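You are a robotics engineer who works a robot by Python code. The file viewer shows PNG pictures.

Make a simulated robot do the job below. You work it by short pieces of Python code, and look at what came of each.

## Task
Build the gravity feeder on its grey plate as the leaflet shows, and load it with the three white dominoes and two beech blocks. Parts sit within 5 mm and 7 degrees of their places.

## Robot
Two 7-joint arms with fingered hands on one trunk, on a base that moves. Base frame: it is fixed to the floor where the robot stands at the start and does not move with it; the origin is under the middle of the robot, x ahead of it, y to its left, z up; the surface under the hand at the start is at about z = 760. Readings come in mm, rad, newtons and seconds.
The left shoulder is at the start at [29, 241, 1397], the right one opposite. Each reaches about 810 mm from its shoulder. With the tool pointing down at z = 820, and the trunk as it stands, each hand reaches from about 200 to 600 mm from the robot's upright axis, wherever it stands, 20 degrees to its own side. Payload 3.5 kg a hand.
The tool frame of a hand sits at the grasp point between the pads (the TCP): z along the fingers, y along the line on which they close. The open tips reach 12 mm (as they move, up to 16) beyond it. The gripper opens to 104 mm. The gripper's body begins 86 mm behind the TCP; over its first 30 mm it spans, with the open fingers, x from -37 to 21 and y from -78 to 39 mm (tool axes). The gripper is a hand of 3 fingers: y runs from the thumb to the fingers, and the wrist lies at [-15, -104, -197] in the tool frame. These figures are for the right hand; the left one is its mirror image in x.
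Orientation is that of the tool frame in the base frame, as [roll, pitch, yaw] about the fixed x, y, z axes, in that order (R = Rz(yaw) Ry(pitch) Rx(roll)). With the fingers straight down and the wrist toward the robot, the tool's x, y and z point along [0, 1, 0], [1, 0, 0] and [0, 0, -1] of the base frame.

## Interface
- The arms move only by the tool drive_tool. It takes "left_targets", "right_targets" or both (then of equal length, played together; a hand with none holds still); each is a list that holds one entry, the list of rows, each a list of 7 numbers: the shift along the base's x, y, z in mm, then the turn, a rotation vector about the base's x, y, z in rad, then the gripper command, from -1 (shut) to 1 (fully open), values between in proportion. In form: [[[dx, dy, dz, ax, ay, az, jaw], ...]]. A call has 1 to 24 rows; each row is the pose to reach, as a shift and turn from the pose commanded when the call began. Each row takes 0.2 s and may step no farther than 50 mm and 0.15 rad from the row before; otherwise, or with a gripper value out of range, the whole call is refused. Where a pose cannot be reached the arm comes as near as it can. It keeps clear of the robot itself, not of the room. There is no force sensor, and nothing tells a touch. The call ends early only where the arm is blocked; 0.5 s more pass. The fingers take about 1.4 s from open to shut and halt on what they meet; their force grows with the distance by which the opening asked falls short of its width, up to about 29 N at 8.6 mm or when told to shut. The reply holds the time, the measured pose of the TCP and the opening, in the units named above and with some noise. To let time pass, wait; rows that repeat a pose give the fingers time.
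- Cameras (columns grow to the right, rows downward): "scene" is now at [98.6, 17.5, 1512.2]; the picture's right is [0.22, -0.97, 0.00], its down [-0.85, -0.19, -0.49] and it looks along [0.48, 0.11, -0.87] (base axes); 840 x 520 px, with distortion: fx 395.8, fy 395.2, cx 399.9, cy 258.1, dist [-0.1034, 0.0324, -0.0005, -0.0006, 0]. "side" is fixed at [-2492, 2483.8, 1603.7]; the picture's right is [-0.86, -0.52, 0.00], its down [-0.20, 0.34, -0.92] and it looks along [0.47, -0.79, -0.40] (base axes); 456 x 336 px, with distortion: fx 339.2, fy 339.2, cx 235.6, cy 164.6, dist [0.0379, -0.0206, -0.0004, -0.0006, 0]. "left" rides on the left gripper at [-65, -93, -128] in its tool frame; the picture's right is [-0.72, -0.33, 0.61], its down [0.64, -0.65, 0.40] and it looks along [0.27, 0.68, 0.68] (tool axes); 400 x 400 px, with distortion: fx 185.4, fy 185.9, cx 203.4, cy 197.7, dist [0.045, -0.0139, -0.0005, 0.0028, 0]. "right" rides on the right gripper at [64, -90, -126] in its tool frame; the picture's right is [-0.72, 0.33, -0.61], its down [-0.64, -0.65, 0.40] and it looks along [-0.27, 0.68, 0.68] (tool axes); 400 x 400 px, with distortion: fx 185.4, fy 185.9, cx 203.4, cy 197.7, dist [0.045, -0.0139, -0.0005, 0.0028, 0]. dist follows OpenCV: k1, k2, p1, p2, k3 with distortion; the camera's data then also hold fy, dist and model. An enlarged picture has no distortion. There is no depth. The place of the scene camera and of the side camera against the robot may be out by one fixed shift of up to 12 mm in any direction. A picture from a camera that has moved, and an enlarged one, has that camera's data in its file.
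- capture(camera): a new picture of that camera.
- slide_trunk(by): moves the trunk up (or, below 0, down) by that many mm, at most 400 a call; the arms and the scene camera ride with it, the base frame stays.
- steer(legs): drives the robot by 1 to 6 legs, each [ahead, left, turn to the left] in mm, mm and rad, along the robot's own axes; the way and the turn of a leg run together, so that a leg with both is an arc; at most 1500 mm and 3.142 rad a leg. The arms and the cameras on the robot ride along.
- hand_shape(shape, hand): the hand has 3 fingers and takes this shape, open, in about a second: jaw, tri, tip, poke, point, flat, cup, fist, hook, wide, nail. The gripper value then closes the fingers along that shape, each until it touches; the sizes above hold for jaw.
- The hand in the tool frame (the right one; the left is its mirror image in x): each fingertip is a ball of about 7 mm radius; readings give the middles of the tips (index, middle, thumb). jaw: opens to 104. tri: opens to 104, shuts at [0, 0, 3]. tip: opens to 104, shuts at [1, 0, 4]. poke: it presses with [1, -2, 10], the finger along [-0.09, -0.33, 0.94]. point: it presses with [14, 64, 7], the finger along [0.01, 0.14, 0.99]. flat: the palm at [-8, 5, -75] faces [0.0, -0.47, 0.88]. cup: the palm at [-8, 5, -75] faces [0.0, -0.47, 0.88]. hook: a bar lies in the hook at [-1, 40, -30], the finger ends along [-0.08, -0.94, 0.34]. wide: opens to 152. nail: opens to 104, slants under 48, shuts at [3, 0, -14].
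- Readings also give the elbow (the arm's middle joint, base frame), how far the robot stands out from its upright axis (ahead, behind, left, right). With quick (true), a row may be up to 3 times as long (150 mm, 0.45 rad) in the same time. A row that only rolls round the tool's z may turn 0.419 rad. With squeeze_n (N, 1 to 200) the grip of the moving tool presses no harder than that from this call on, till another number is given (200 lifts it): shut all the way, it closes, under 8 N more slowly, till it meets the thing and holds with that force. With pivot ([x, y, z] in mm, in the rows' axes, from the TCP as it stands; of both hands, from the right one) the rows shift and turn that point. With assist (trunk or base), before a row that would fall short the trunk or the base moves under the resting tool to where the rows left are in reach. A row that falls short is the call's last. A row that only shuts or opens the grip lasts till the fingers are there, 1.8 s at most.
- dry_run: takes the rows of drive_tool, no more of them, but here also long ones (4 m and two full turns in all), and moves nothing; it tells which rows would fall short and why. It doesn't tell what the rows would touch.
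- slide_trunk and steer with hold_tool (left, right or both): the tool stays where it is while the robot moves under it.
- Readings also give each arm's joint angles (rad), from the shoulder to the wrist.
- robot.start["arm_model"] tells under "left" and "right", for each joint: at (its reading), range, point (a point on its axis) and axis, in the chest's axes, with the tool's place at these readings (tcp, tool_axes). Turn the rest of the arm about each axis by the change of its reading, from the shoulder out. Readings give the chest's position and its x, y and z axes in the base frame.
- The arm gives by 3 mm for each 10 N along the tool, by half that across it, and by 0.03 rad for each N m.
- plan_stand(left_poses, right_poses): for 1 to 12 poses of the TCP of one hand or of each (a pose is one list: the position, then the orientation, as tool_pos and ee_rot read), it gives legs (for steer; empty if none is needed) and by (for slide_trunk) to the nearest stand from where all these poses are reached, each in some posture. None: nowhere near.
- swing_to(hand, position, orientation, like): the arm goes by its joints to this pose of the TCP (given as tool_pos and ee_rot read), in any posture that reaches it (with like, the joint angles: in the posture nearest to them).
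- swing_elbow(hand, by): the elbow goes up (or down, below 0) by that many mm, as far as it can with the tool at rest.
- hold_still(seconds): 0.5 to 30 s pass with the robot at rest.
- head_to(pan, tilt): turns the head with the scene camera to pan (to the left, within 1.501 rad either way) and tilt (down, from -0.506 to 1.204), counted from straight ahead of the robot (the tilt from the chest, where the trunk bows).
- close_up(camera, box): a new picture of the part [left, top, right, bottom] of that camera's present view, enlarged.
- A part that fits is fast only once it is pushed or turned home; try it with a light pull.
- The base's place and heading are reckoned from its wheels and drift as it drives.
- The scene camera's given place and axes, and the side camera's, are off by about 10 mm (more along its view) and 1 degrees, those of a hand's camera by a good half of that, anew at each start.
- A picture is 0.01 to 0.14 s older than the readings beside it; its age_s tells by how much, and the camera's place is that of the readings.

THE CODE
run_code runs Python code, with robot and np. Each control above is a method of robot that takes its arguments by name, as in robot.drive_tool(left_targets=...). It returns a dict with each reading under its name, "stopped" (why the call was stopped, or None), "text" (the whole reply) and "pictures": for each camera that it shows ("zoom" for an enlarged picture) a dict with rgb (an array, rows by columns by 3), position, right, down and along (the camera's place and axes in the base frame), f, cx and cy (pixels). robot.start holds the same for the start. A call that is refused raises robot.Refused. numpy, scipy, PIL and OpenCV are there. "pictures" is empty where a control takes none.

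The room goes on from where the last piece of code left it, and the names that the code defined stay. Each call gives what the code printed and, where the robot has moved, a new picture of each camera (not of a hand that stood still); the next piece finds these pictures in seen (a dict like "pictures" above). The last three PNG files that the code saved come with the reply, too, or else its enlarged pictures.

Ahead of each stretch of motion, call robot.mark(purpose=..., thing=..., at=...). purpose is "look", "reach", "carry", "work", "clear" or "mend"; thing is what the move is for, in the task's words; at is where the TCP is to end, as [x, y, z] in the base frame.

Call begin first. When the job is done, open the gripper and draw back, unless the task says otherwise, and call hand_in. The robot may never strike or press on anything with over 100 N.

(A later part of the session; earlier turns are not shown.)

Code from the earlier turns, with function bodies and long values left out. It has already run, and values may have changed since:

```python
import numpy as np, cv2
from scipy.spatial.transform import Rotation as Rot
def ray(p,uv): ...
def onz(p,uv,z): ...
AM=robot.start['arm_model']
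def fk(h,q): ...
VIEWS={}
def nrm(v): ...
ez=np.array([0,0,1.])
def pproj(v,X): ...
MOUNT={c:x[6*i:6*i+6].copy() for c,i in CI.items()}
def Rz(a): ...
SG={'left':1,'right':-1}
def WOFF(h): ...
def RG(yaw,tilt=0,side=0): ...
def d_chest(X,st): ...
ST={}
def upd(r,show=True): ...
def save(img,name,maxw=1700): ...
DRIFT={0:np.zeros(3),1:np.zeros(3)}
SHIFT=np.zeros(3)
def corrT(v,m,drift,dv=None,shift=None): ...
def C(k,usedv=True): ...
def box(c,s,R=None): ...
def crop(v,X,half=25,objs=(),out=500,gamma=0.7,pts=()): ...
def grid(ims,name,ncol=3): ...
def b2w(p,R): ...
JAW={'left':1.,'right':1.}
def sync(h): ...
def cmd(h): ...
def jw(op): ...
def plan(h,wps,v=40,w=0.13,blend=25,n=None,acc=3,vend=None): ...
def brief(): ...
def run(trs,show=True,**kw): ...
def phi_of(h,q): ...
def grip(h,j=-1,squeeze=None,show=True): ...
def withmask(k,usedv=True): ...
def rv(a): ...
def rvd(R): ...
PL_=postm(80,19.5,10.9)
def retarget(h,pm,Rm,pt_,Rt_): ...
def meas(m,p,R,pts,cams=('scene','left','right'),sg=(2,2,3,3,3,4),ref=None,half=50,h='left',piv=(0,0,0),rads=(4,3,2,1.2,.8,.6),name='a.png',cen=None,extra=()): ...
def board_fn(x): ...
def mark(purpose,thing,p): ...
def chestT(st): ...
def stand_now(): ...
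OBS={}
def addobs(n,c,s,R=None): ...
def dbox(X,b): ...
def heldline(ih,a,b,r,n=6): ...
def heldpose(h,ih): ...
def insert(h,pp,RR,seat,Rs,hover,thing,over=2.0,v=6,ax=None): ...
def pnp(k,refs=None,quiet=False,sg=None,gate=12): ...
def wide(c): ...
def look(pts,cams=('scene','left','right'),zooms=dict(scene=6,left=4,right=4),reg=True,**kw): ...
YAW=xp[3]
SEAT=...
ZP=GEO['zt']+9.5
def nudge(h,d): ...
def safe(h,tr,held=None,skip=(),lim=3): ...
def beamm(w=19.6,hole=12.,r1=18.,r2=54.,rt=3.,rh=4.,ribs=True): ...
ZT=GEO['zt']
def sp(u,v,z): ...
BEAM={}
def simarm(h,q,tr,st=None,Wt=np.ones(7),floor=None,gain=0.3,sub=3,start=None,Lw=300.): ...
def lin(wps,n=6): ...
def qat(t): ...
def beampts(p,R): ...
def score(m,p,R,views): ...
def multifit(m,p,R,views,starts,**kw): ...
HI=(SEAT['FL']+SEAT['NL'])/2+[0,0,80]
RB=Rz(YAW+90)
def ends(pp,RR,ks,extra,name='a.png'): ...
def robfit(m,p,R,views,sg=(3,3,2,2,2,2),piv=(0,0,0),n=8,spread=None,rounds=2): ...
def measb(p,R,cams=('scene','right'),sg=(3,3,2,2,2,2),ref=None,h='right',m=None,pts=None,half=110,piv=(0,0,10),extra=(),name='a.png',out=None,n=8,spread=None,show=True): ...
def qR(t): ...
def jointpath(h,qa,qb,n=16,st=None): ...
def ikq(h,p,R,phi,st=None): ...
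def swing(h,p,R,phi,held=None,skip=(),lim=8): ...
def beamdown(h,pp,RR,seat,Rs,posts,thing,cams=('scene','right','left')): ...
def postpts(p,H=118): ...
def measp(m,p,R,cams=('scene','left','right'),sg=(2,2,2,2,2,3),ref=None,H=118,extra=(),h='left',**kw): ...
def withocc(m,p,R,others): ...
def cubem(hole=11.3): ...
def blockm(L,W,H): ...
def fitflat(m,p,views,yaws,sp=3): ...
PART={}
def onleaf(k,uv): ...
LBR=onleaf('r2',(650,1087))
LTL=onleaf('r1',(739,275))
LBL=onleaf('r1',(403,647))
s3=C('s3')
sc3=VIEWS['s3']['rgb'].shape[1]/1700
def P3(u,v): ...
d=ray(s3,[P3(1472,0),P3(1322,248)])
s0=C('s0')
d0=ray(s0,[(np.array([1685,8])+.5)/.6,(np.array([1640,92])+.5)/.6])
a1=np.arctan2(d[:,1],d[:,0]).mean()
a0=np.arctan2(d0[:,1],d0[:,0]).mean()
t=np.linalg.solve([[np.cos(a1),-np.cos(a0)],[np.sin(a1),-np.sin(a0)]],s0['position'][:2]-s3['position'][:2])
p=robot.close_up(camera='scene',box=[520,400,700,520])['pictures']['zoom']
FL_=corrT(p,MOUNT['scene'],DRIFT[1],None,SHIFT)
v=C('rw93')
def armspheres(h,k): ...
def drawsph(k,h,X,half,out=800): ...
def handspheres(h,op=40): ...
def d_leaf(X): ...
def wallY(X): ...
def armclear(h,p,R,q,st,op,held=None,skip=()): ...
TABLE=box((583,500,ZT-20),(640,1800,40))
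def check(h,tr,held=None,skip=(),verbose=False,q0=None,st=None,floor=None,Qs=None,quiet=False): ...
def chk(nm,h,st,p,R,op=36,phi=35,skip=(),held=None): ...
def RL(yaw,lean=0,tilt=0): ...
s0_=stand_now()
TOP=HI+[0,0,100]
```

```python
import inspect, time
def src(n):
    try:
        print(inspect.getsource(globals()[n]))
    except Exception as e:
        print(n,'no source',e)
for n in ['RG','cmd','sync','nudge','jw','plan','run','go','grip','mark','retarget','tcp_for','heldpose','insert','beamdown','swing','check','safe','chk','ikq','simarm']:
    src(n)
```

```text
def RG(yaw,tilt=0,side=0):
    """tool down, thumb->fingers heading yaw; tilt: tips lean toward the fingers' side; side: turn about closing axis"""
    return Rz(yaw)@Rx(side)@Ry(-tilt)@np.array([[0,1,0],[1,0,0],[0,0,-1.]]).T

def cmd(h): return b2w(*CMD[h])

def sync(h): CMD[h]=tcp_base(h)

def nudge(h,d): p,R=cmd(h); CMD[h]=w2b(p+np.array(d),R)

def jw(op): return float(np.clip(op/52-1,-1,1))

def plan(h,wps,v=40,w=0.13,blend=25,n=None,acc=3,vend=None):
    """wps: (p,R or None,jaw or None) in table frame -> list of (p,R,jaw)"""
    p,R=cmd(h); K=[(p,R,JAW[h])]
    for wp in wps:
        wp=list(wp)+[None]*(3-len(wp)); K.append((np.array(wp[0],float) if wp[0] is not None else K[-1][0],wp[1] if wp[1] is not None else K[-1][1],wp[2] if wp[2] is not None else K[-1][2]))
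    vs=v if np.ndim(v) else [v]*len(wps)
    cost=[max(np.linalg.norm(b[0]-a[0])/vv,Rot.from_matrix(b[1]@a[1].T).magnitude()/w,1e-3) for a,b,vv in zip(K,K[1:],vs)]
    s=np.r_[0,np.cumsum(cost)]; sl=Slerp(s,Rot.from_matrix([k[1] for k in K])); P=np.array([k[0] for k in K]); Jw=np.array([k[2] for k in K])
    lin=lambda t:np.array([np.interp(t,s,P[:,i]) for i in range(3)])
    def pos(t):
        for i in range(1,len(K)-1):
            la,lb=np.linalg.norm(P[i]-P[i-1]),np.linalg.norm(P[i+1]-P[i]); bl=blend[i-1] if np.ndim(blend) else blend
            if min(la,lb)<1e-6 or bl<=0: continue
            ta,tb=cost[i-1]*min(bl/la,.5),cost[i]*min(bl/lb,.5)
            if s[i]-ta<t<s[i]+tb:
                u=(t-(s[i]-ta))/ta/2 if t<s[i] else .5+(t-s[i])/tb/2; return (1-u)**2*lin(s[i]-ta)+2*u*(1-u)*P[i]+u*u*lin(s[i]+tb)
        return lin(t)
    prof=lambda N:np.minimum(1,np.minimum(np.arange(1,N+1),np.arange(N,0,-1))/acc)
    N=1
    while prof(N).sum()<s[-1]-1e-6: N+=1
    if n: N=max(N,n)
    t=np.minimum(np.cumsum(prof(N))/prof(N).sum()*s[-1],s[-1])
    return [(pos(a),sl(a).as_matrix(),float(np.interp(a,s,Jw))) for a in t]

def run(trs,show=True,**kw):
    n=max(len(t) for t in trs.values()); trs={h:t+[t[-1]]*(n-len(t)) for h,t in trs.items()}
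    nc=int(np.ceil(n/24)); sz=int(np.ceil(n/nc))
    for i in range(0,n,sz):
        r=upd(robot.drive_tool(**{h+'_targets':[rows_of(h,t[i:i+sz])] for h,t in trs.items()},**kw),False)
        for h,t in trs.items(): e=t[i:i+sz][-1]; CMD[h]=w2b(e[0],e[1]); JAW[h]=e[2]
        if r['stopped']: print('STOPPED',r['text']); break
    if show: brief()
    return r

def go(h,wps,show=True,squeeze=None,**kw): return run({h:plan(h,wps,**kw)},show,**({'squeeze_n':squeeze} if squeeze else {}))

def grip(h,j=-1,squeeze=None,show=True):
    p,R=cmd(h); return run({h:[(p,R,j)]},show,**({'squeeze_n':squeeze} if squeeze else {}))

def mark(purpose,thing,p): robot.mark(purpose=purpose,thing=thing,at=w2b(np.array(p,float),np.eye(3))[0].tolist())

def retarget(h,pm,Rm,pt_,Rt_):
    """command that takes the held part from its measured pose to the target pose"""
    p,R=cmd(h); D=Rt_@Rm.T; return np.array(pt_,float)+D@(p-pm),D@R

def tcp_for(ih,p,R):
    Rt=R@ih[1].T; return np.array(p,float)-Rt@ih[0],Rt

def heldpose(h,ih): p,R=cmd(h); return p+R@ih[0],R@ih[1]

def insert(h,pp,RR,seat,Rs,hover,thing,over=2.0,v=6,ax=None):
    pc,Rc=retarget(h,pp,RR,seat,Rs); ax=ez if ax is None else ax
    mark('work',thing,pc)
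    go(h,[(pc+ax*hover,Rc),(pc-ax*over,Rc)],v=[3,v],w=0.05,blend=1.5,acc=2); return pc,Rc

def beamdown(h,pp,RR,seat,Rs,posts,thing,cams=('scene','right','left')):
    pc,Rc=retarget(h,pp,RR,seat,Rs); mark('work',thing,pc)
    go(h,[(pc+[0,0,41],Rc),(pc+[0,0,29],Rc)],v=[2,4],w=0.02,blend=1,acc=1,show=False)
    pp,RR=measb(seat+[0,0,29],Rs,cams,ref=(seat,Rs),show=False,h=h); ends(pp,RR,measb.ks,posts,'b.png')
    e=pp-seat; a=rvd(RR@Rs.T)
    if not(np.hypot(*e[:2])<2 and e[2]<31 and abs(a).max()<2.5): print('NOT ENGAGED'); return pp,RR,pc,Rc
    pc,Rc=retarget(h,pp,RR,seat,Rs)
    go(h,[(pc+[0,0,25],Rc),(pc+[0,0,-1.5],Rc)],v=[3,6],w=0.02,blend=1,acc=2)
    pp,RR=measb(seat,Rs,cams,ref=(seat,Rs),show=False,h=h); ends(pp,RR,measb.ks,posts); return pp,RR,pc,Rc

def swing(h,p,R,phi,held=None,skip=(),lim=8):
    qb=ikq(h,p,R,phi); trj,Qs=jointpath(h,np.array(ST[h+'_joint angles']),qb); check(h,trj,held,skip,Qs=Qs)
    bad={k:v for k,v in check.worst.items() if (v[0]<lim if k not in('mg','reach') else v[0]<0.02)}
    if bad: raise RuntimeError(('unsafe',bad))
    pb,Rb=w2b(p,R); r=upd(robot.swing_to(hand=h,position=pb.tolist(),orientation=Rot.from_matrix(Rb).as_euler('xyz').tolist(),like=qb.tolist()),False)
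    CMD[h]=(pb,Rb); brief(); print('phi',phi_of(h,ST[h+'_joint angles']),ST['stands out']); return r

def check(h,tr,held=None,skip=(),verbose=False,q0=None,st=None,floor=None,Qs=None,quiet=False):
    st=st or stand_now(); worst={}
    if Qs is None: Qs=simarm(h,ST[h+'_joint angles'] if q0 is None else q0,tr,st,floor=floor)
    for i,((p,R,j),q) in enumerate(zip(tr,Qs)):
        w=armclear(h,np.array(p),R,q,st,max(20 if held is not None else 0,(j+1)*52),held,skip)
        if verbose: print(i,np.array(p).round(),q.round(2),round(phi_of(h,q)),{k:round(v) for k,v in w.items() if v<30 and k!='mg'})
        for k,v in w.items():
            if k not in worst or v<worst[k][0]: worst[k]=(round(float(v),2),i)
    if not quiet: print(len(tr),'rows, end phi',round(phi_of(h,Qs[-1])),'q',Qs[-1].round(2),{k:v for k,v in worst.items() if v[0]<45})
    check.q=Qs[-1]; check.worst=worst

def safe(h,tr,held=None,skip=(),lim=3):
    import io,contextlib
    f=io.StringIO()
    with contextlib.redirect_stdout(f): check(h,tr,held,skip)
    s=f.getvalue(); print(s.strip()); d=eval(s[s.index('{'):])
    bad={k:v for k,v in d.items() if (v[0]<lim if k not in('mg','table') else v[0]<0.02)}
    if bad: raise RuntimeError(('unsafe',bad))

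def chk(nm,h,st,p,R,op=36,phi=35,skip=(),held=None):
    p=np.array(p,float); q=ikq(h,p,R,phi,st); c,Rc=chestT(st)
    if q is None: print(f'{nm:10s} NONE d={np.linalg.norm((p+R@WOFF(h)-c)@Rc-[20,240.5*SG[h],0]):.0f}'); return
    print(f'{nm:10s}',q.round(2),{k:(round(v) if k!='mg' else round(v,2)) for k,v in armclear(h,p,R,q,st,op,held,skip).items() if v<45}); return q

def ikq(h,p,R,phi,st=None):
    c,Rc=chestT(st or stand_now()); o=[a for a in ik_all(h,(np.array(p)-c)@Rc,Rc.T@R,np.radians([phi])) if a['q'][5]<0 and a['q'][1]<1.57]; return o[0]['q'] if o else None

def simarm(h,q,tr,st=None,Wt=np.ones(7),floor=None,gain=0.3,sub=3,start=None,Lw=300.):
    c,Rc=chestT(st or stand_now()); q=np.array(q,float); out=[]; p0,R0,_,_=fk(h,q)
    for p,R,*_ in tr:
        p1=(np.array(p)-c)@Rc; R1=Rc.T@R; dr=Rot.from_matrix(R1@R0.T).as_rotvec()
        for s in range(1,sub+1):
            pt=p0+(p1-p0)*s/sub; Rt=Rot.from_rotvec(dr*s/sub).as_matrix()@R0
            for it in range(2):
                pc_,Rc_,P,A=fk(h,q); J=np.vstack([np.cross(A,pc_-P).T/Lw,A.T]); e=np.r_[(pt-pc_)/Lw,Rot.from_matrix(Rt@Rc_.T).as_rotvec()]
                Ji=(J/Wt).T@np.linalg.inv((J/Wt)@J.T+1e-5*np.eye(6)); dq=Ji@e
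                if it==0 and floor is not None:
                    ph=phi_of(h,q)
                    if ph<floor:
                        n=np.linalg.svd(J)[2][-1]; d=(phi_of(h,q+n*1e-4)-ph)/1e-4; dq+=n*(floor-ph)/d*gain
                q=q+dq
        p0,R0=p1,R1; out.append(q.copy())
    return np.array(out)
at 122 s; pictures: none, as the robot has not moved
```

```python
print({k:(np.round(v['c']).tolist(),np.round(2*v['h']).tolist()) for k,v in OBS.items()})
print(list(ST.keys()))
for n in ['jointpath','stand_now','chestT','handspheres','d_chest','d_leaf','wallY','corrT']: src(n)
brief()
k=wide('scene'); save(VIEWS[k]['rgb'],'a.png'); print(k)
save(robot.capture(camera='side')['pictures']['side']['rgb'],'b.png')
```

```text
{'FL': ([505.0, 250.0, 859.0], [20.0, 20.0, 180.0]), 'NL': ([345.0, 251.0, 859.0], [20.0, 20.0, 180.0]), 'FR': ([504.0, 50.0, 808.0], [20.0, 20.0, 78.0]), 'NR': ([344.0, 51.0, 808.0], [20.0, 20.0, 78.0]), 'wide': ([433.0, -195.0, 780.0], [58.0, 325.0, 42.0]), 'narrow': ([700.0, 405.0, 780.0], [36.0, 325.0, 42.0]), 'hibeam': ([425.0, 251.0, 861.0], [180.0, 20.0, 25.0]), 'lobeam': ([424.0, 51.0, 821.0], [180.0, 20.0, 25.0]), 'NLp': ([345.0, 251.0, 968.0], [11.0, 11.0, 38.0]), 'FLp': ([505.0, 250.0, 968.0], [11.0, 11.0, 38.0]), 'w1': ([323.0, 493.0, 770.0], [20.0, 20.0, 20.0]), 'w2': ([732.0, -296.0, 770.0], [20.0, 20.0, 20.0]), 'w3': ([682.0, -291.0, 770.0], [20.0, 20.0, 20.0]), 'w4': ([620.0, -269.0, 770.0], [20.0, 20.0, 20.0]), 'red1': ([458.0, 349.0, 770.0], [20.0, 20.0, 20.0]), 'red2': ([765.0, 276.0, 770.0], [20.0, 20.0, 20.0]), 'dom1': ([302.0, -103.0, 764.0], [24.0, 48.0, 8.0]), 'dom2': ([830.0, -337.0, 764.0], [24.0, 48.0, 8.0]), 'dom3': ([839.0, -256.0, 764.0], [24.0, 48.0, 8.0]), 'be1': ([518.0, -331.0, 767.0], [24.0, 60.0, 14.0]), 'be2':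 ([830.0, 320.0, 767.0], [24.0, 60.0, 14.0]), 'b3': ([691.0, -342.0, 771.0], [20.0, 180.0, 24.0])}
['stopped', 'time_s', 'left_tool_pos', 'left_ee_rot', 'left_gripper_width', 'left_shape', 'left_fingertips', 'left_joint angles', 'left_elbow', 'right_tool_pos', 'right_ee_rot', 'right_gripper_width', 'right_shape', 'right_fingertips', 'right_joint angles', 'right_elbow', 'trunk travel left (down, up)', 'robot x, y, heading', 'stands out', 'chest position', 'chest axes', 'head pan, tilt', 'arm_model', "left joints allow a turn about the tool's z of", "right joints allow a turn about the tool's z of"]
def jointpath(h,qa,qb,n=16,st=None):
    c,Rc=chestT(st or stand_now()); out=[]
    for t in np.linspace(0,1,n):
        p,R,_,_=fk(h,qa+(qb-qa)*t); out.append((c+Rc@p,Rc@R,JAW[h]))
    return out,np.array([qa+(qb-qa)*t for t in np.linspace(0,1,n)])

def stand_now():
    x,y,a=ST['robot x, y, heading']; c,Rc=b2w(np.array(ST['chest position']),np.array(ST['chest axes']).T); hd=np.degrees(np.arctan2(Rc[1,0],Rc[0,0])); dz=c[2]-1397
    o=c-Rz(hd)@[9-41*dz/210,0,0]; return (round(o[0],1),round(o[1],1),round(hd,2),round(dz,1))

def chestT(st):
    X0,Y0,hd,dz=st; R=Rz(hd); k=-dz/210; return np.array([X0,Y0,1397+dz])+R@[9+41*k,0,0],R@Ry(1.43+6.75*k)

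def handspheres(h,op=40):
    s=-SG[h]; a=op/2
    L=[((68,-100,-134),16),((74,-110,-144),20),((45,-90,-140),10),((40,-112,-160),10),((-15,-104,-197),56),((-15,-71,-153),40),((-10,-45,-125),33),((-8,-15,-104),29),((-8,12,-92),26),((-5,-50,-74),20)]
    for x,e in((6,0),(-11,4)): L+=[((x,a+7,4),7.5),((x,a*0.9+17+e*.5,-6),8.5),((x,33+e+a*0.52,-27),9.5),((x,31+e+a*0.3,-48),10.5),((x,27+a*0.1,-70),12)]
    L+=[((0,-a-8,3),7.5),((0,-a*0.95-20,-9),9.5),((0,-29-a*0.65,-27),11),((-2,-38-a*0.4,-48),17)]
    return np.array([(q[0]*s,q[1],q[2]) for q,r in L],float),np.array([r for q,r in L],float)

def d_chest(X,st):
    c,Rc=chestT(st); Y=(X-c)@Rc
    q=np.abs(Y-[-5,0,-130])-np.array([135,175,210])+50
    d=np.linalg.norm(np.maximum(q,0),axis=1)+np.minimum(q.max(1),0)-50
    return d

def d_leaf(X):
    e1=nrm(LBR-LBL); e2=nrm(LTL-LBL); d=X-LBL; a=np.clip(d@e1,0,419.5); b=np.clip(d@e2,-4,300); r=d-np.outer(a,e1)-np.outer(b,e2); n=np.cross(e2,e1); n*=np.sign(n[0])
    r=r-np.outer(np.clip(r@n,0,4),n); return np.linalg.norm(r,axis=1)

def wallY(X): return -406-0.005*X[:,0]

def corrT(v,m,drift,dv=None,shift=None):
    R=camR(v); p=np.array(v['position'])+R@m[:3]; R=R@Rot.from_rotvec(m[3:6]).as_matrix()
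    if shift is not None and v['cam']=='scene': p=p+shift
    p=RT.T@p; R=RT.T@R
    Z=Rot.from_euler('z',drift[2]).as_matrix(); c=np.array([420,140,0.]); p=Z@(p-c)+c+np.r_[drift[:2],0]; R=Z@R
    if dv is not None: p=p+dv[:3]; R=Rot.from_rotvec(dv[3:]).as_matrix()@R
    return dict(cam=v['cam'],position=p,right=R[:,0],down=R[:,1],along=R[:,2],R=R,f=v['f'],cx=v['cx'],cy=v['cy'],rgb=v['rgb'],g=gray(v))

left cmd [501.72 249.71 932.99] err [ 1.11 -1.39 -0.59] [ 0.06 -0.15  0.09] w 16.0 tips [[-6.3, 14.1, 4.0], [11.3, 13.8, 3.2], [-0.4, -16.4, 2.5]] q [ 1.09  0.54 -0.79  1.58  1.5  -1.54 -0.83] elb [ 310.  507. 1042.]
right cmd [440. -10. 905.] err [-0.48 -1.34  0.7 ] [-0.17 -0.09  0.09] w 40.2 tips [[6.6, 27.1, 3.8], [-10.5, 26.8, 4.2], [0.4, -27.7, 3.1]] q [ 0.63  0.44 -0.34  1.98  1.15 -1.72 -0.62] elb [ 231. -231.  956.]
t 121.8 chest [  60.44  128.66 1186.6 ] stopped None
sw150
at 122 s; pictures: a.png, b.png
```

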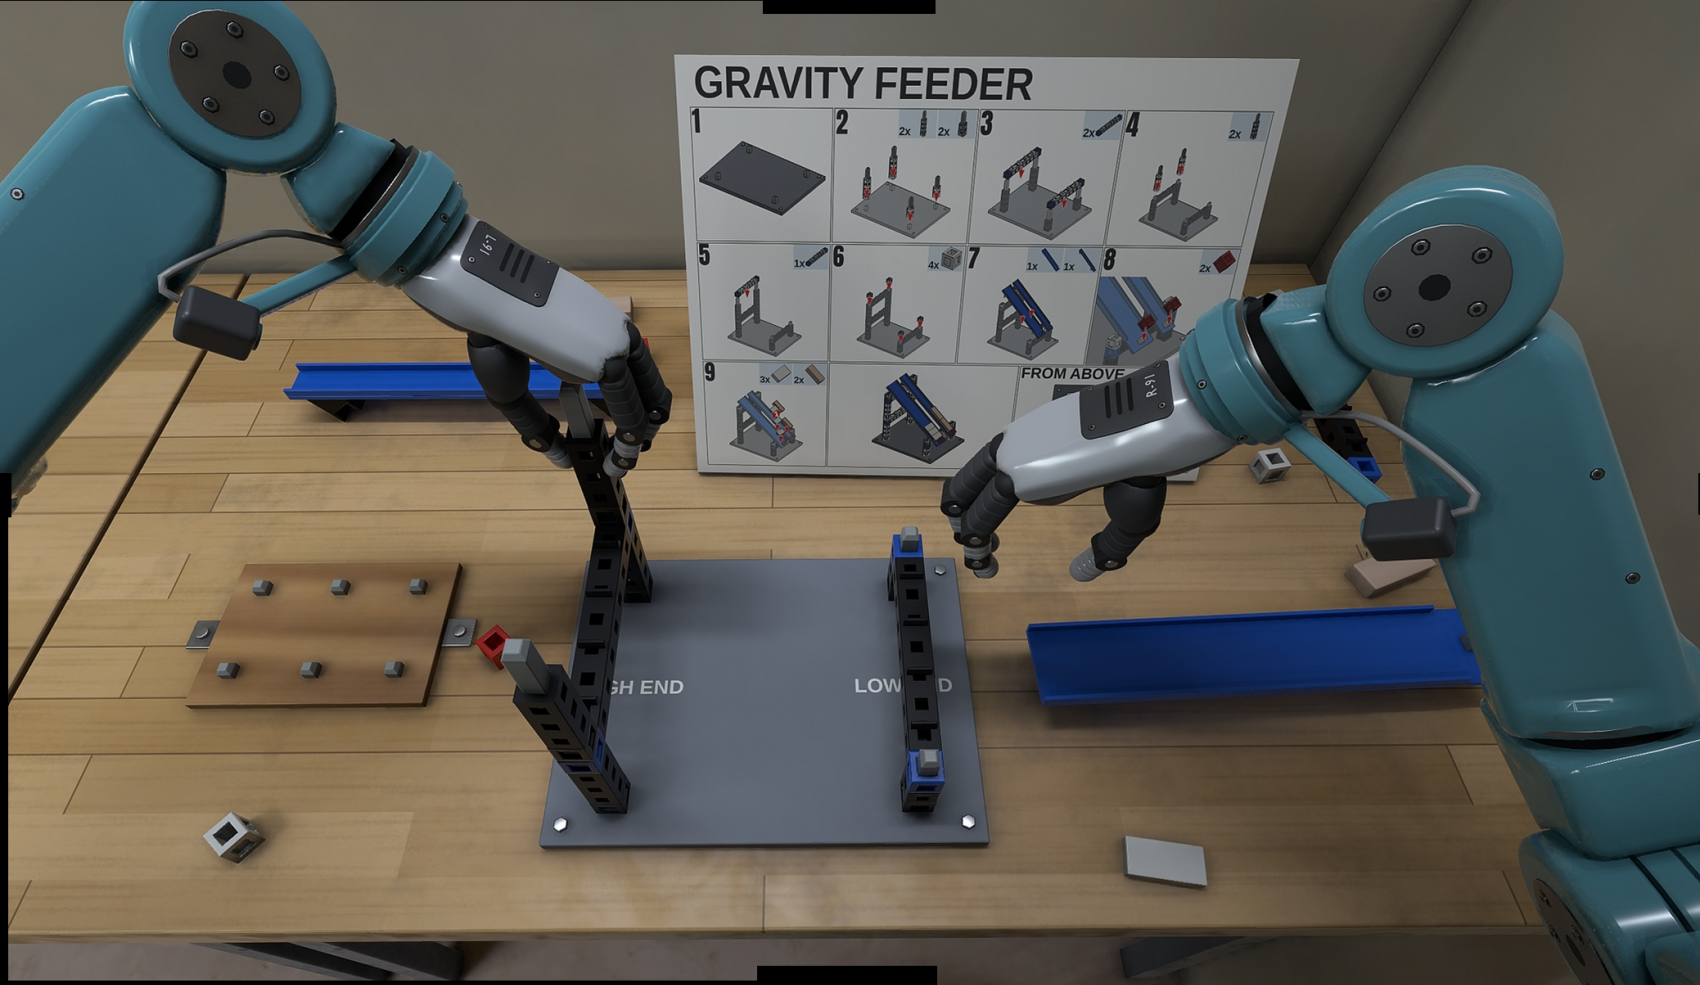

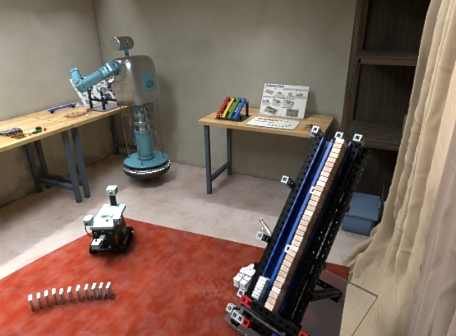

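```python
print([ (k,VIEWS[k]['rgb'].shape) for k in VIEWS if k[0]=='s'][:14])
import os; print([f for f in os.listdir('.') if f.endswith('png')])
v=C('s2'); print(v['rgb'].shape)
e1=nrm(LBR-LBL); e2=nrm(LTL-LBL)
def rectleaf(k,a0,a1,b0,b1,s=4):
    v=C(k); A,B=np.meshgrid(np.arange(a0,a1,1/s),np.arange(b1,b0,-1/s)); X=LBL+A.reshape(-1,1)*e1+B.reshape(-1,1)*e2
    uv=pproj(v,X).reshape(*A.shape,2).astype(np.float32); return cv2.remap(v['rgb'],uv[...,0],uv[...,1],cv2.INTER_CUBIC)
for k in ['s2','s3']:
    save(rectleaf(k,0,420,0,200,4),k+'.png')
```

```text
[('s0', (1877, 2893, 3)), ('s1', (1892, 2783, 3)), ('s2', (1892, 2783, 3)), ('s3', (1842, 3187, 3)), ('s4', (720, 1004, 3)), ('s11', (641, 861, 3)), ('s12', (549, 860, 3)), ('s13', (549, 860, 3)), ('s14', (549, 860, 3)), ('s15', (549, 860, 3)), ('s16', (549, 860, 3)), ('s17', (549, 860, 3)), ('s18', (627, 932, 3)), ('s19', (685, 893, 3))]
['r.png', 'a.png', 'FL.png', 'c.png', 's.png', 'l.png', 'z.png', 'NL.png', 'b.png']
(1892, 2783, 3)
at 122 s; pictures: s2.png, s3.png
```

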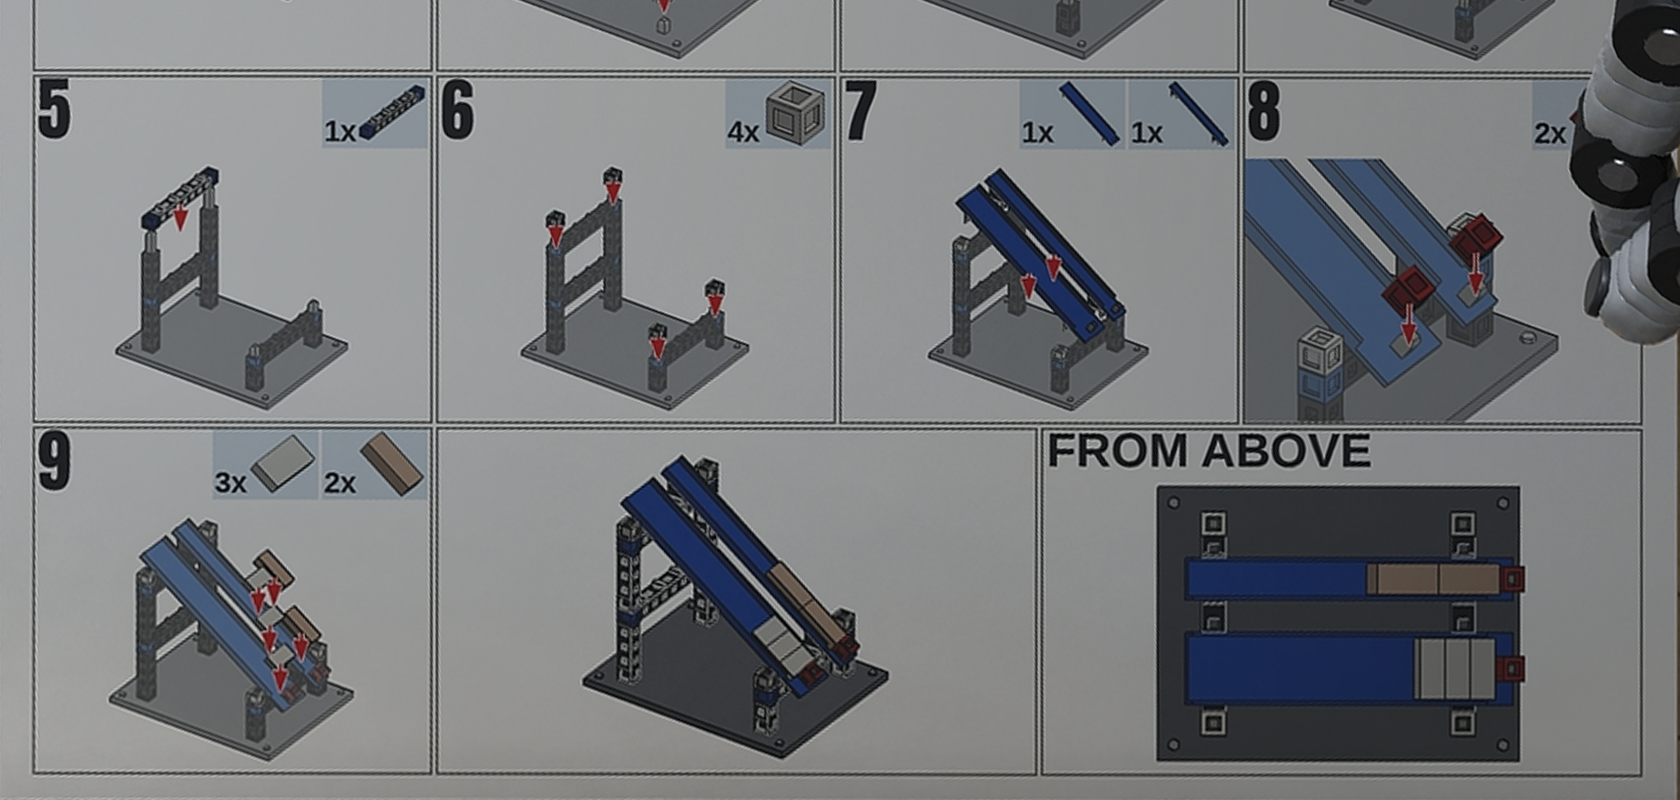

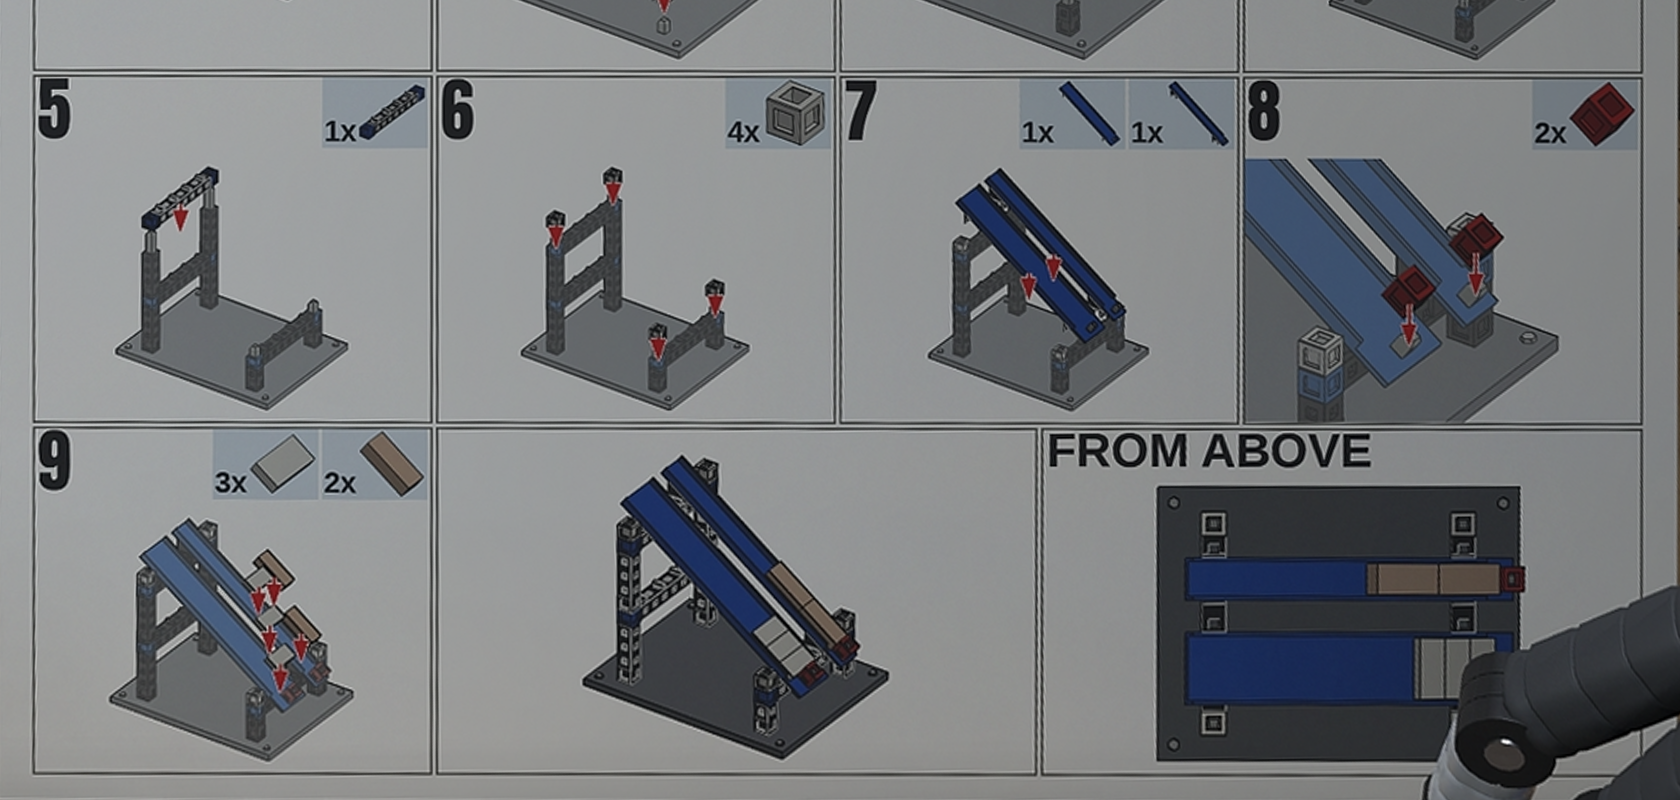

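```python
st=(10.4,128.9,-0.28,-260)
for y in (-39,-129,51):
    for ph in (20,35,50):
        chk(f'w1 {y} {ph}','left',st,(322.5,493.1,775),RG(y),36,ph,skip=('w1',))
p,R=cmd('left')
tr=plan('left',[(p,R,jw(42))],n=1)
j0=JAW['left']; JAW['left']=jw(42)
tr=plan('left',[((452,250,945),None),((425,350,945),RG(-85)),((325,490,900),RG(-39),jw(36))],v=[14,30,35],blend=[20,60])
check('left',tr,verbose=True)
JAW['left']=j0
print(TOP,RB,BEAM['b3'])
```

```text
w1 -39 20  [-0.17  0.27  0.69  2.25  1.04 -1.71 -0.86] {'mg': np.float64(0.27), 'table': 4}
w1 -39 35  [-0.31  0.45  0.61  2.25  1.14 -1.49 -0.75] {'mg': np.float64(0.27), 'table': 4}
w1 -39 50  [-0.46  0.64  0.56  2.25  1.22 -1.27 -0.65] {'mg': np.float64(0.27), 'table': 4}
w1 -129 20 NONE d=400
w1 -129 35 NONE d=400
w1 -129 50 NONE d=400
w1 51 20   NONE d=229
w1 51 35   NONE d=229
w1 51 50   NONE d=229
0 [497. 250. 934.] [ 1.08  0.55 -0.78  1.6   1.51 -1.54 -0.81] 53 {'FL': 11, 'FLp': 13}
1 [489. 250. 936.] [ 1.07  0.57 -0.77  1.65  1.51 -1.54 -0.79] 53 {'FL': 11, 'FLp': 16}
2 [476. 250. 939.] [ 1.05  0.59 -0.77  1.72  1.52 -1.54 -0.75] 53 {'FL': 14, 'FLp': 21}
3 [464. 251. 942.] [ 1.03  0.62 -0.76  1.78  1.53 -1.54 -0.71] 54 {'FL': 21, 'FLp': 28}
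4 [453. 257. 944.] [ 1.01  0.65 -0.74  1.84  1.54 -1.53 -0.69] 54 {'FL': 27}
5 [443. 282. 945.] [ 0.96  0.74 -0.7   1.9   1.56 -1.51 -0.67] 55 {}
6 [436. 309. 945.] [ 0.91  0.83 -0.65  1.95  1.59 -1.49 -0.68] 57 {}
7 [426. 336. 943.] [ 0.83  0.93 -0.59  2.    1.63 -1.45 -0.7 ] 60 {}
8 [414. 361. 939.] [ 0.73  1.05 -0.53  2.06  1.65 -1.37 -0.68] 63 {}
9 [401. 382. 934.] [ 0.6   1.19 -0.45  2.13  1.65 -1.24 -0.62] 69 {}
10 [386. 404. 928.] [ 0.41  1.37 -0.38  2.2   1.68 -1.04 -0.57] 80 {}
11 [371. 425. 921.] [ 0.22  1.65 -0.38  2.25  1.78 -0.7  -0.56] 98 {}
12 [356. 447. 914.] [ 0.25  1.86 -0.58  2.3   1.86 -0.43 -0.57] 113 {}
13 [340. 468. 907.] [ 0.29  1.97 -0.75  2.33  1.9  -0.26 -0.56] 121 {}
14 [330. 483. 902.] [ 0.3   2.02 -0.85  2.35  1.91 -0.17 -0.55] 126 {}
15 [325. 490. 900.] [ 0.31  2.04 -0.89  2.35  1.91 -0.12 -0.55] 128 {}
16 rows, end phi 128 q [ 0.31  2.04 -0.89  2.35  1.91 -0.12 -0.55] {'mg': (0.16, 15), 'FL': (10.8, 0), 'FLp': (13.45, 0)}
[424.87 250.84 949.28] [[ 0.01 -1.    0.  ]
 [ 1.    0.01  0.  ]
 [ 0.    0.    1.  ]] (array([ 691.17, -342.48,  759.3 ]), array([[-0.02,  1.  ,  0.  ],
       [-1.  , -0.02, -0.  ],
       [-0.  ,  0.  ,  1.  ]]))
at 122 s; pictures: none, as the robot has not moved
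```

```python
j0=JAW['left']; JAW['left']=jw(42)
tr=plan('left',[((452,250,943),None),((432,300,945),RG(-88))],v=[14,25],blend=[18])
check('left',tr); q1=check.q
for ph in (25,35,45):
    qb=ikq('left',(322.5,493.1,890),RG(-39),ph); print(qb)
    trj,Qs=jointpath('left',q1,qb); check('left',trj,Qs=Qs)
print(np.array([t[0] for t in trj]).round())
JAW['left']=j0
```

```text
8 rows, end phi 57 q [ 0.9   0.83 -0.65  1.98  1.57 -1.47 -0.64] {'mg': (0.47, 1), 'FL': (10.8, 0), 'FLp': (13.31, 0)}
[-0.13  0.44  0.71  2.34  1.18 -1.79 -0.62]
16 rows, end phi 25 q [-0.13  0.44  0.71  2.34  1.18 -1.79 -0.62] {'mg': (0.17, 15), 'FL': (42.19, 0), 'FLp': (44.83, 0)}
[-0.25  0.56  0.69  2.34  1.24 -1.63 -0.56]
16 rows, end phi 35 q [-0.25  0.56  0.69  2.34  1.24 -1.63 -0.56] {'mg': (0.17, 15), 'FL': (42.19, 0), 'FLp': (44.83, 0)}
[-0.37  0.68  0.68  2.34  1.3  -1.48 -0.51]
16 rows, end phi 45 q [-0.37  0.68  0.68  2.34  1.3  -1.48 -0.51] {'mg': (0.17, 15), 'FL': (42.19, 0), 'FLp': (44.83, 0)}
[[432. 300. 945.]
 [428. 301. 943.]
 [425. 304. 940.]
 [422. 308. 937.]
 [418. 315. 934.]
 [414. 324. 930.]
 [410. 335. 926.]
 [405. 347. 922.]
 [399. 361. 917.]
 [392. 377. 912.]
 [384. 394. 907.]
 [374. 412. 902.]
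 [363. 431. 897.]
 [351. 451. 894.]
 [337. 472. 891.]
 [322. 493. 890.]]
at 122 s; pictures: none, as the robot has not moved
```

```python
mark('clear','long post',(432,300,945))
grip('left',jw(42),show=False)
tr=plan('left',[((452,250,943),None),((432,300,945),RG(-88))],v=[14,25],blend=[18])
safe('left',tr); run({'left':tr})
mark('reach','white cap',(322.5,493.1,880))
swing('left',np.array([322.5,493.1,880]),RG(-39),30)
```

```text
8 rows, end phi 57 q [ 0.9   0.83 -0.65  1.98  1.57 -1.47 -0.64] {'mg': (0.47, 1), 'FL': (10.8, 0), 'FLp': (13.31, 0)}
left cmd [432. 300. 945.] err [-0.88  0.05  0.1 ] [-0.14 -0.12  0.21] w 41.2 tips [[-5.3, 28.5, 4.0], [10.8, 28.2, 3.6], [-0.4, -28.9, 3.2]] q [ 0.91  0.84 -0.67  1.98  1.57 -1.45 -0.64] elb [ 247.  584. 1047.]
right cmd [440. -10. 905.] err [-0.39 -1.45  0.6 ] [-0.17 -0.09  0.09] w 40.2 tips [[6.6, 27.1, 3.8], [-10.5, 26.8, 4.2], [0.4, -27.7, 3.1]] q [ 0.63  0.44 -0.34  1.98  1.15 -1.72 -0.62] elb [ 231. -231.  956.]
t 125.3 chest [  60.74  128.63 1186.4 ] stopped None
16 rows, end phi 30 q [-0.2   0.48  0.69  2.32  1.19 -1.69 -0.62] {'mg': (0.19, 15), 'FL': (41.78, 0), 'FLp': (44.27, 0)}
left cmd [322.5 493.1 880. ] err [ 0.75 -0.18 -0.3 ] [-0.18 -0.04  0.31] w 41.2 tips [[-5.3, 28.5, 4.0], [10.8, 28.2, 3.6], [-0.4, -28.9, 3.2]] q [-0.21  0.48  0.68  2.32  1.19 -1.68 -0.62] elb [ 15. 526. 935.]
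right cmd [440. -10. 905.] err [-0.19  0.14  0.7 ] [-0.17 -0.09  0.09] w 40.2 tips [[6.6, 27.1, 3.8], [-10.5, 26.8, 4.2], [0.4, -27.7, 3.1]] q [ 0.63  0.44 -0.34  1.98  1.15 -1.72 -0.62] elb [ 231. -231.  956.]
t 127.8 chest [  60.75  128.72 1186.4 ] stopped None
phi 30.321266130040364 [485.0, 240.0, 492.0, 430.0]
at 128 s; pictures: scene, left, side
```

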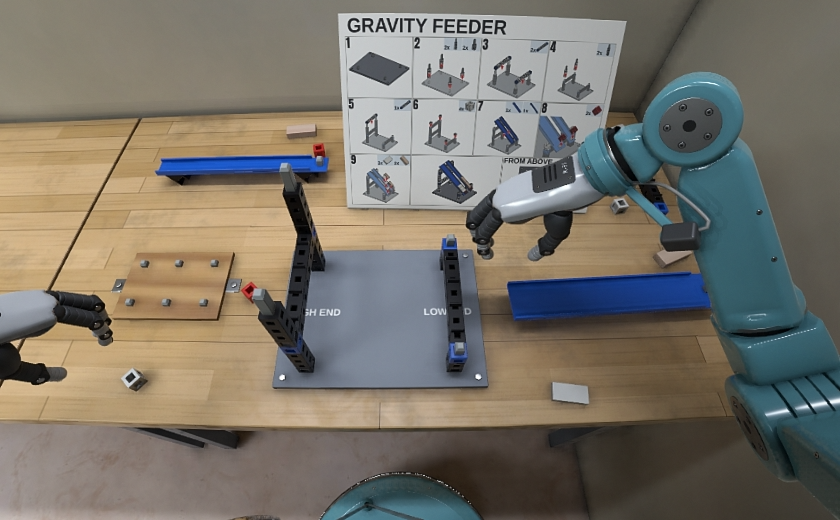

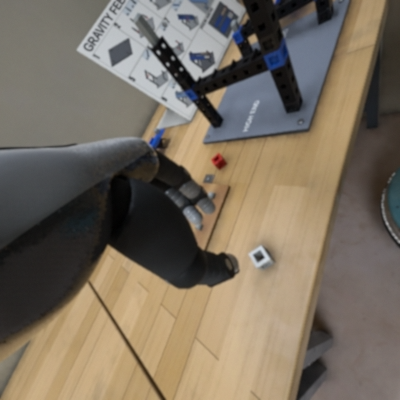

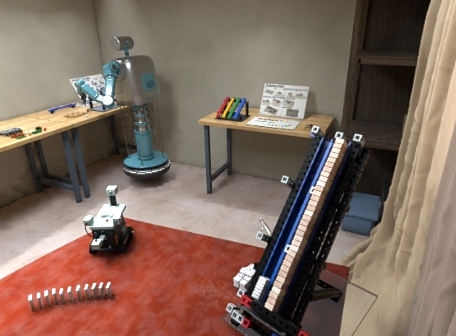

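```python
ks=look([np.r_[SEAT[k][:2],z] for k in('FL','NL') for z in(860,995)]+[[330,235,900],[520,270,900]],('scene','left','right'))
vs=[withmask(k) for k in ks]; UP={}
for n in('FL','NL'):
    p0=np.r_[SEAT[n][:2],ZP+100]; a,b=robfit(PL_,p0,Rz(YAW),vs,sg=(1.5,1.5,1.5,1.5,1.5,2),piv=(0,0,60)); UP[n]=(a,b); print(n,a-p0,rvd(b@Rz(YAW).T),'pegtop',a+b@[0,0,118]-p0)
grid([crop(v,UP[n][0]+[0,0,60],75,[(PL_,*UP[n])],520) for n in('FL','NL') for v in vs],'a.png',3)
```

```text
pnp sw156 1800 [-0.12  0.03 -0.18  0.   -0.02  0.  ] sd [0.13 0.12 0.11] med 0.17
pnp lw158 1522 [-0.26 -1.17 -0.31 -0.01 -0.08 -0.01] sd [0.06 0.07 0.07] med 0.21
pnp rw160 1375 [ 0.2   0.2  -0.07  0.01  0.02 -0.02] sd [0.12 0.1  0.11] med 0.18
scores [668, 668, 668, 668, 668, 668, 668, 667, 667, 667]
FL [-0.53  0.22 -0.25] [-0.06 -0.02 -0.09] pegtop [ -0.58   0.35 117.75]
scores [543, 542, 542, 542, 542, 542, 542, 542, 542, 542]
NL [ 0.24 -0.45 -0.09] [-0.11 -0.09 -0.14] pegtop [  0.05  -0.24 117.91]
at 128 s; pictures: a.png
```

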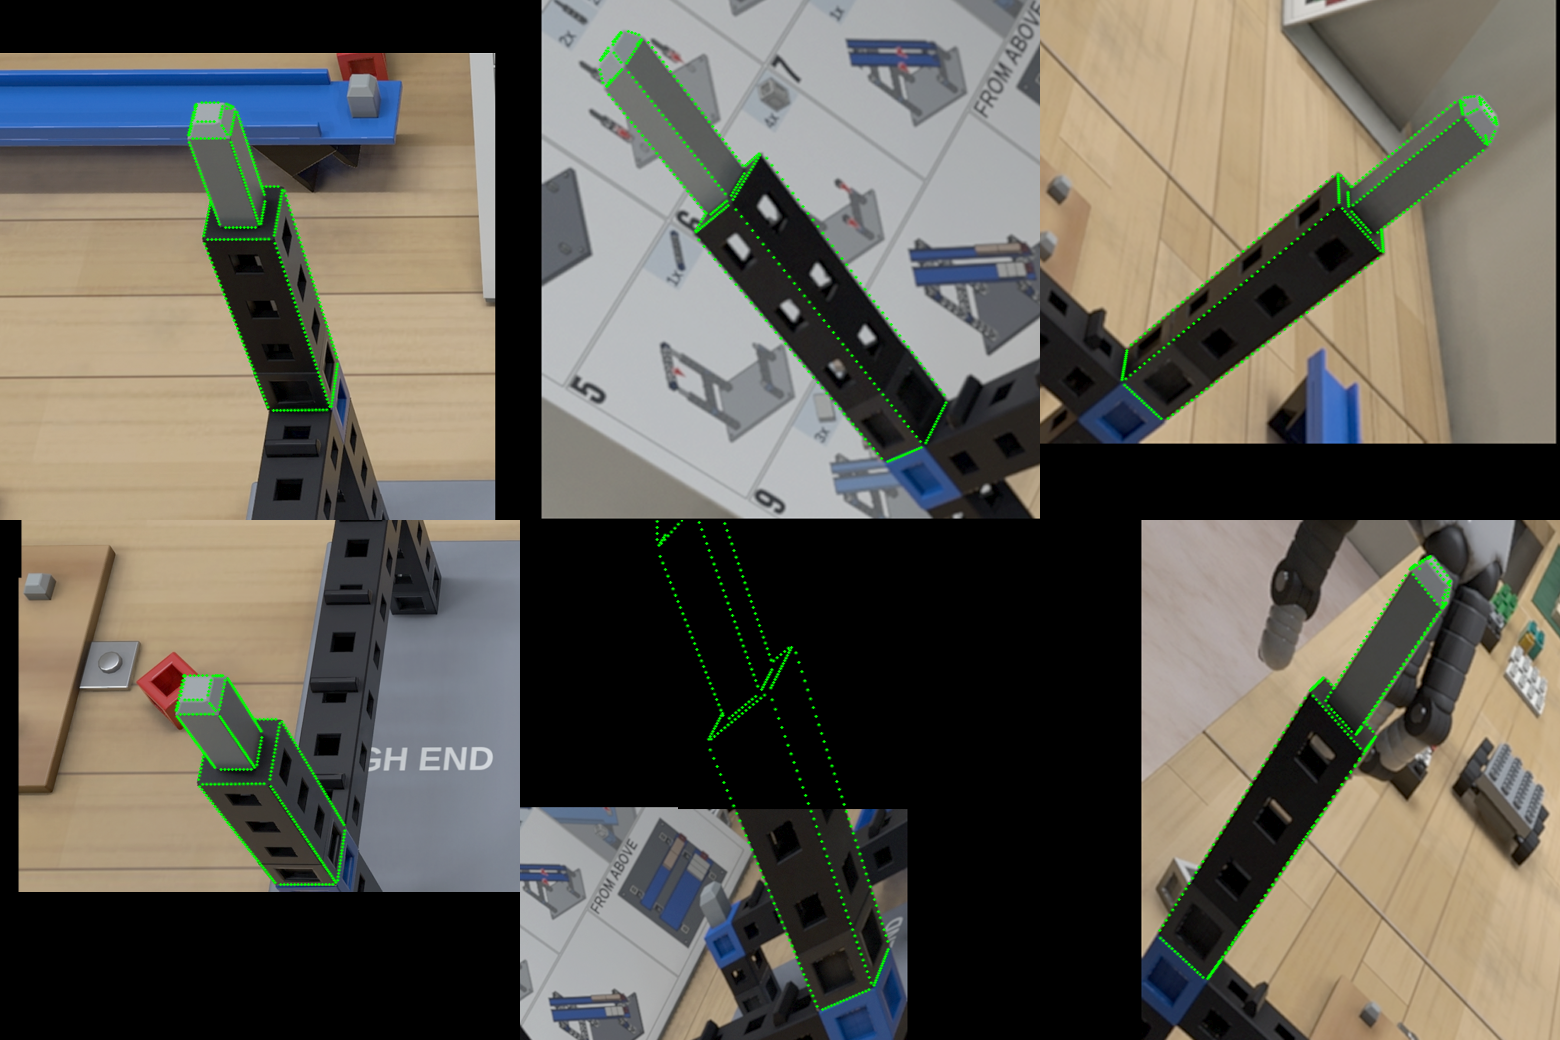

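```python
st0=stand_now(); st=(st0[0],st0[1],st0[2],st0[3]-55)
def simtrunk(h,q,p,R,stA,stB,dz,n=8):
    for t in np.linspace(0,1,n+1)[1:]:
        s=tuple(np.array(stA)*(1-t)+np.array(stB)*t); q=simarm(h,q,[(p+[0,0,dz*t],R)],s)[-1]
    return q
p,R=cmd('right'); qh=simtrunk('right',ST['right_joint angles'],p,R,st0,st,0); print(qh,phi_of('right',qh))
q2=simtrunk('right',ST['right_joint angles'],p,R,st0,st,-55); print(q2,phi_of('right',q2))
Rg=RG(-90.9,0,30); pg=np.array([660,-342,778.])
print(Rg)
for ph in (5,15,25,35):
    chk(f'g {ph}','right',st,pg,Rg,32,ph,skip=('b3',))
for d in ([0,0,60],[-30,0,55],[-40,0,70],[-50,10,70]):
  for ph in (15,25):
    qb=chk(f'pre {d} {ph}','right',st,pg+d,Rg,32,ph)
    if qb is not None:
        trj,Qs=jointpath('right',qh,qb,st=st); check('right',trj,Qs=Qs,st=st)
print(np.array([t[0] for t in trj]).round())
```

```text
[ 0.76  0.43 -0.31  2.06  1.23 -1.85 -0.48] 29.798929399123384
[ 0.63  0.44 -0.33  2.03  1.15 -1.73 -0.6 ] 31.40764129139086
[[ 0.87 -0.02  0.5 ]
 [-0.01 -1.   -0.01]
 [ 0.5   0.   -0.87]]
g 5        [ 0.77  0.22  0.1   1.2  -0.46 -1.25  1.6 ] {'mg': np.float64(0.62), 'wall': 13, 'leaf': 34, 'table': 2, 'w3': 8, 'w4': 25}
g 15       [ 0.77  0.32 -0.04  1.2  -0.34 -1.29  1.7 ] {'mg': np.float64(0.71), 'wall': 13, 'leaf': 34, 'table': 2, 'w3': 8, 'w4': 25}
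g 25       [ 0.78  0.41 -0.2   1.2  -0.23 -1.32  1.8 ] {'mg': np.float64(0.68), 'wall': 13, 'leaf': 34, 'table': 2, 'w3': 8, 'w4': 25}
g 35       [ 0.81  0.5  -0.35  1.2  -0.11 -1.34  1.91] {'mg': np.float64(0.67), 'wall': 13, 'leaf': 34, 'table': 2, 'w3': 8, 'w4': 25}
pre [0, 0, 60] 15 [ 0.82  0.34 -0.04  1.32 -0.31 -1.45  1.62] {'mg': np.float64(0.56), 'wall': 13, 'b3': 40}
16 rows, end phi 15 q [ 0.82  0.34 -0.04  1.32 -0.31 -1.45  1.62] {'mg': (0.16, 0), 'wall': (11.1, 15), 'leaf': (-5.04, 10), 'b3': (38.4, 14)}
pre [0, 0, 60] 25 [ 0.83  0.44 -0.19  1.32 -0.18 -1.48  1.73] {'mg': np.float64(0.53), 'wall': 13, 'b3': 40}
16 rows, end phi 25 q [ 0.83  0.44 -0.19  1.32 -0.18 -1.48  1.73] {'mg': (0.16, 0), 'wall': (11.09, 15), 'leaf': (-7.16, 10), 'w3': (42.15, 13), 'w4': (43.18, 12), 'b3': (35.56, 14)}
pre [-30, 0, 55] 15 [ 0.71  0.35  0.    1.48 -0.3  -1.5   1.59] {'mg': np.float64(0.51), 'wall': 13, 'b3': 35}
16 rows, end phi 15 q [ 0.71  0.35  0.    1.48 -0.3  -1.5   1.59] {'mg': (0.16, 0), 'wall': (10.96, 15), 'leaf': (4.49, 10), 'w4': (42.0, 12), 'b3': (33.48, 14)}
pre [-30, 0, 55] 25 [ 0.72  0.46 -0.13  1.48 -0.18 -1.53  1.71] {'mg': np.float64(0.48), 'wall': 13, 'b3': 35}
16 rows, end phi 25 q [ 0.72  0.46 -0.13  1.48 -0.18 -1.53  1.71] {'mg': (0.16, 0), 'wall': (10.95, 15), 'leaf': (7.52, 10), 'w4': (34.32, 12), 'b3': (30.58, 14)}
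pre [-40, 0, 70] 15 [ 0.69  0.36  0.02  1.56 -0.29 -1.56  1.57] {'mg': np.float64(0.45), 'wall': 13}
16 rows, end phi 15 q [ 0.69  0.36  0.02  1.56 -0.29 -1.56  1.57] {'mg': (0.16, 0), 'wall': (10.91, 15), 'leaf': (15.95, 10)}
pre [-40, 0, 70] 25 [ 0.7   0.48 -0.11  1.56 -0.17 -1.59  1.69] {'mg': np.float64(0.42), 'wall': 13}
16 rows, end phi 25 q [ 0.7   0.48 -0.11  1.56 -0.17 -1.59  1.69] {'mg': (0.16, 0), 'wall': (10.9, 15), 'leaf': (18.82, 10), 'b3': (44.4, 14)}
pre [-50, 10, 70] 15 [ 0.66  0.35  0.02  1.62 -0.3  -1.59  1.57] {'mg': np.float64(0.41), 'wall': 22}
16 rows, end phi 15 q [ 0.66  0.35  0.02  1.62 -0.3  -1.59  1.57] {'mg': (0.16, 0), 'wall': (20.86, 15), 'leaf': (21.85, 10)}
pre [-50, 10, 70] 25 [ 0.67  0.47 -0.11  1.62 -0.18 -1.62  1.7 ] {'mg': np.float64(0.38), 'wall': 22}
16 rows, end phi 25 q [ 0.67  0.47 -0.11  1.62 -0.18 -1.62  1.7 ] {'mg': (0.16, 0), 'wall': (20.85, 15), 'leaf': (25.59, 10), 'b3': (44.18, 14)}
[[ 440.  -10.  905.]
 [ 456.  -21.  898.]
 [ 473.  -33.  891.]
 [ 489.  -46.  884.]
 [ 505.  -61.  878.]
 [ 521.  -77.  871.]
 [ 536.  -96.  865.]
 [ 551. -116.  859.]
 [ 565. -138.  854.]
 [ 577. -161.  849.]
 [ 588. -187.  846.]
 [ 597. -214.  843.]
 [ 604. -243.  842.]
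 [ 608. -272.  842.]
 [ 610. -302.  844.]
 [ 610. -331.  848.]]
at 128 s; pictures: none, as the robot has not moved
```

```python
mark('reach','third beam',pg+[-55,12,80])
r=upd(robot.slide_trunk(by=-55,hold_tool='right'),False); sync('left'); sync('right'); brief(); print(stand_now(),[phi_of(h,ST[h+'_joint angles']) for h in('left','right')])
swing('right',pg+[-55,12,80],Rg,20)
```

```text
left cmd [320.83 494.98 826.52] err [ 2.04 -1.91 -0.62] [ 0.05 -0.02  0.13] w 41.2 tips [[-5.3, 28.5, 4.0], [10.8, 28.2, 3.6], [-0.4, -28.9, 3.2]] q [-0.45  0.68  0.72  2.37  1.32 -1.38 -0.54] elb [-13. 575. 937.]
right cmd [440.89  -9.19 906.2 ] err [-2.29 -2.23  0.6 ] [ 0.1   0.02 -0.01] w 40.2 tips [[6.6, 27.1, 3.8], [-10.5, 26.8, 4.2], [0.4, -27.7, 3.1]] q [ 0.77  0.44 -0.3   2.1   1.24 -1.85 -0.46] elb [ 271. -232.  908.]
t 129.3 chest [  78.95  129.12 1132.7 ] stopped None
(np.float64(18.3), np.float64(129.4), np.float64(-0.28), np.float64(-264.3)) [np.float64(47.88705835007077), np.float64(30.125056003755727)]
16 rows, end phi 20 q [ 0.63  0.41 -0.03  1.7  -0.24 -1.66  1.61] {'mg': (0.16, 0), 'wall': (22.83, 15), 'leaf': (30.76, 10)}
left cmd [320.83 494.98 826.52] err [ 2.23 -2.04 -1.12] [-0.03  0.05  0.13] w 41.2 tips [[-5.3, 28.5, 4.0], [10.8, 28.2, 3.6], [-0.4, -28.9, 3.2]] q [-0.45  0.68  0.71  2.36  1.32 -1.38 -0.54] elb [-12. 574. 938.]
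right cmd [ 605. -330.  858.] err [ 0.35 -0.2  -0.3 ] [ 0.08 -0.08 -0.05] w 40.1 tips [[6.6, 27.1, 3.8], [-10.5, 26.8, 4.2], [0.4, -27.7, 3.1]] q [ 0.66  0.38  0.    1.7  -0.27 -1.65  1.58] elb [ 246. -223.  889.]
t 132.0 chest [  78.85  129.13 1133.  ] stopped None
phi 16.8852997331865 [617.0, 240.0, 519.0, 519.0]
at 132 s; pictures: scene, right, left, side
```

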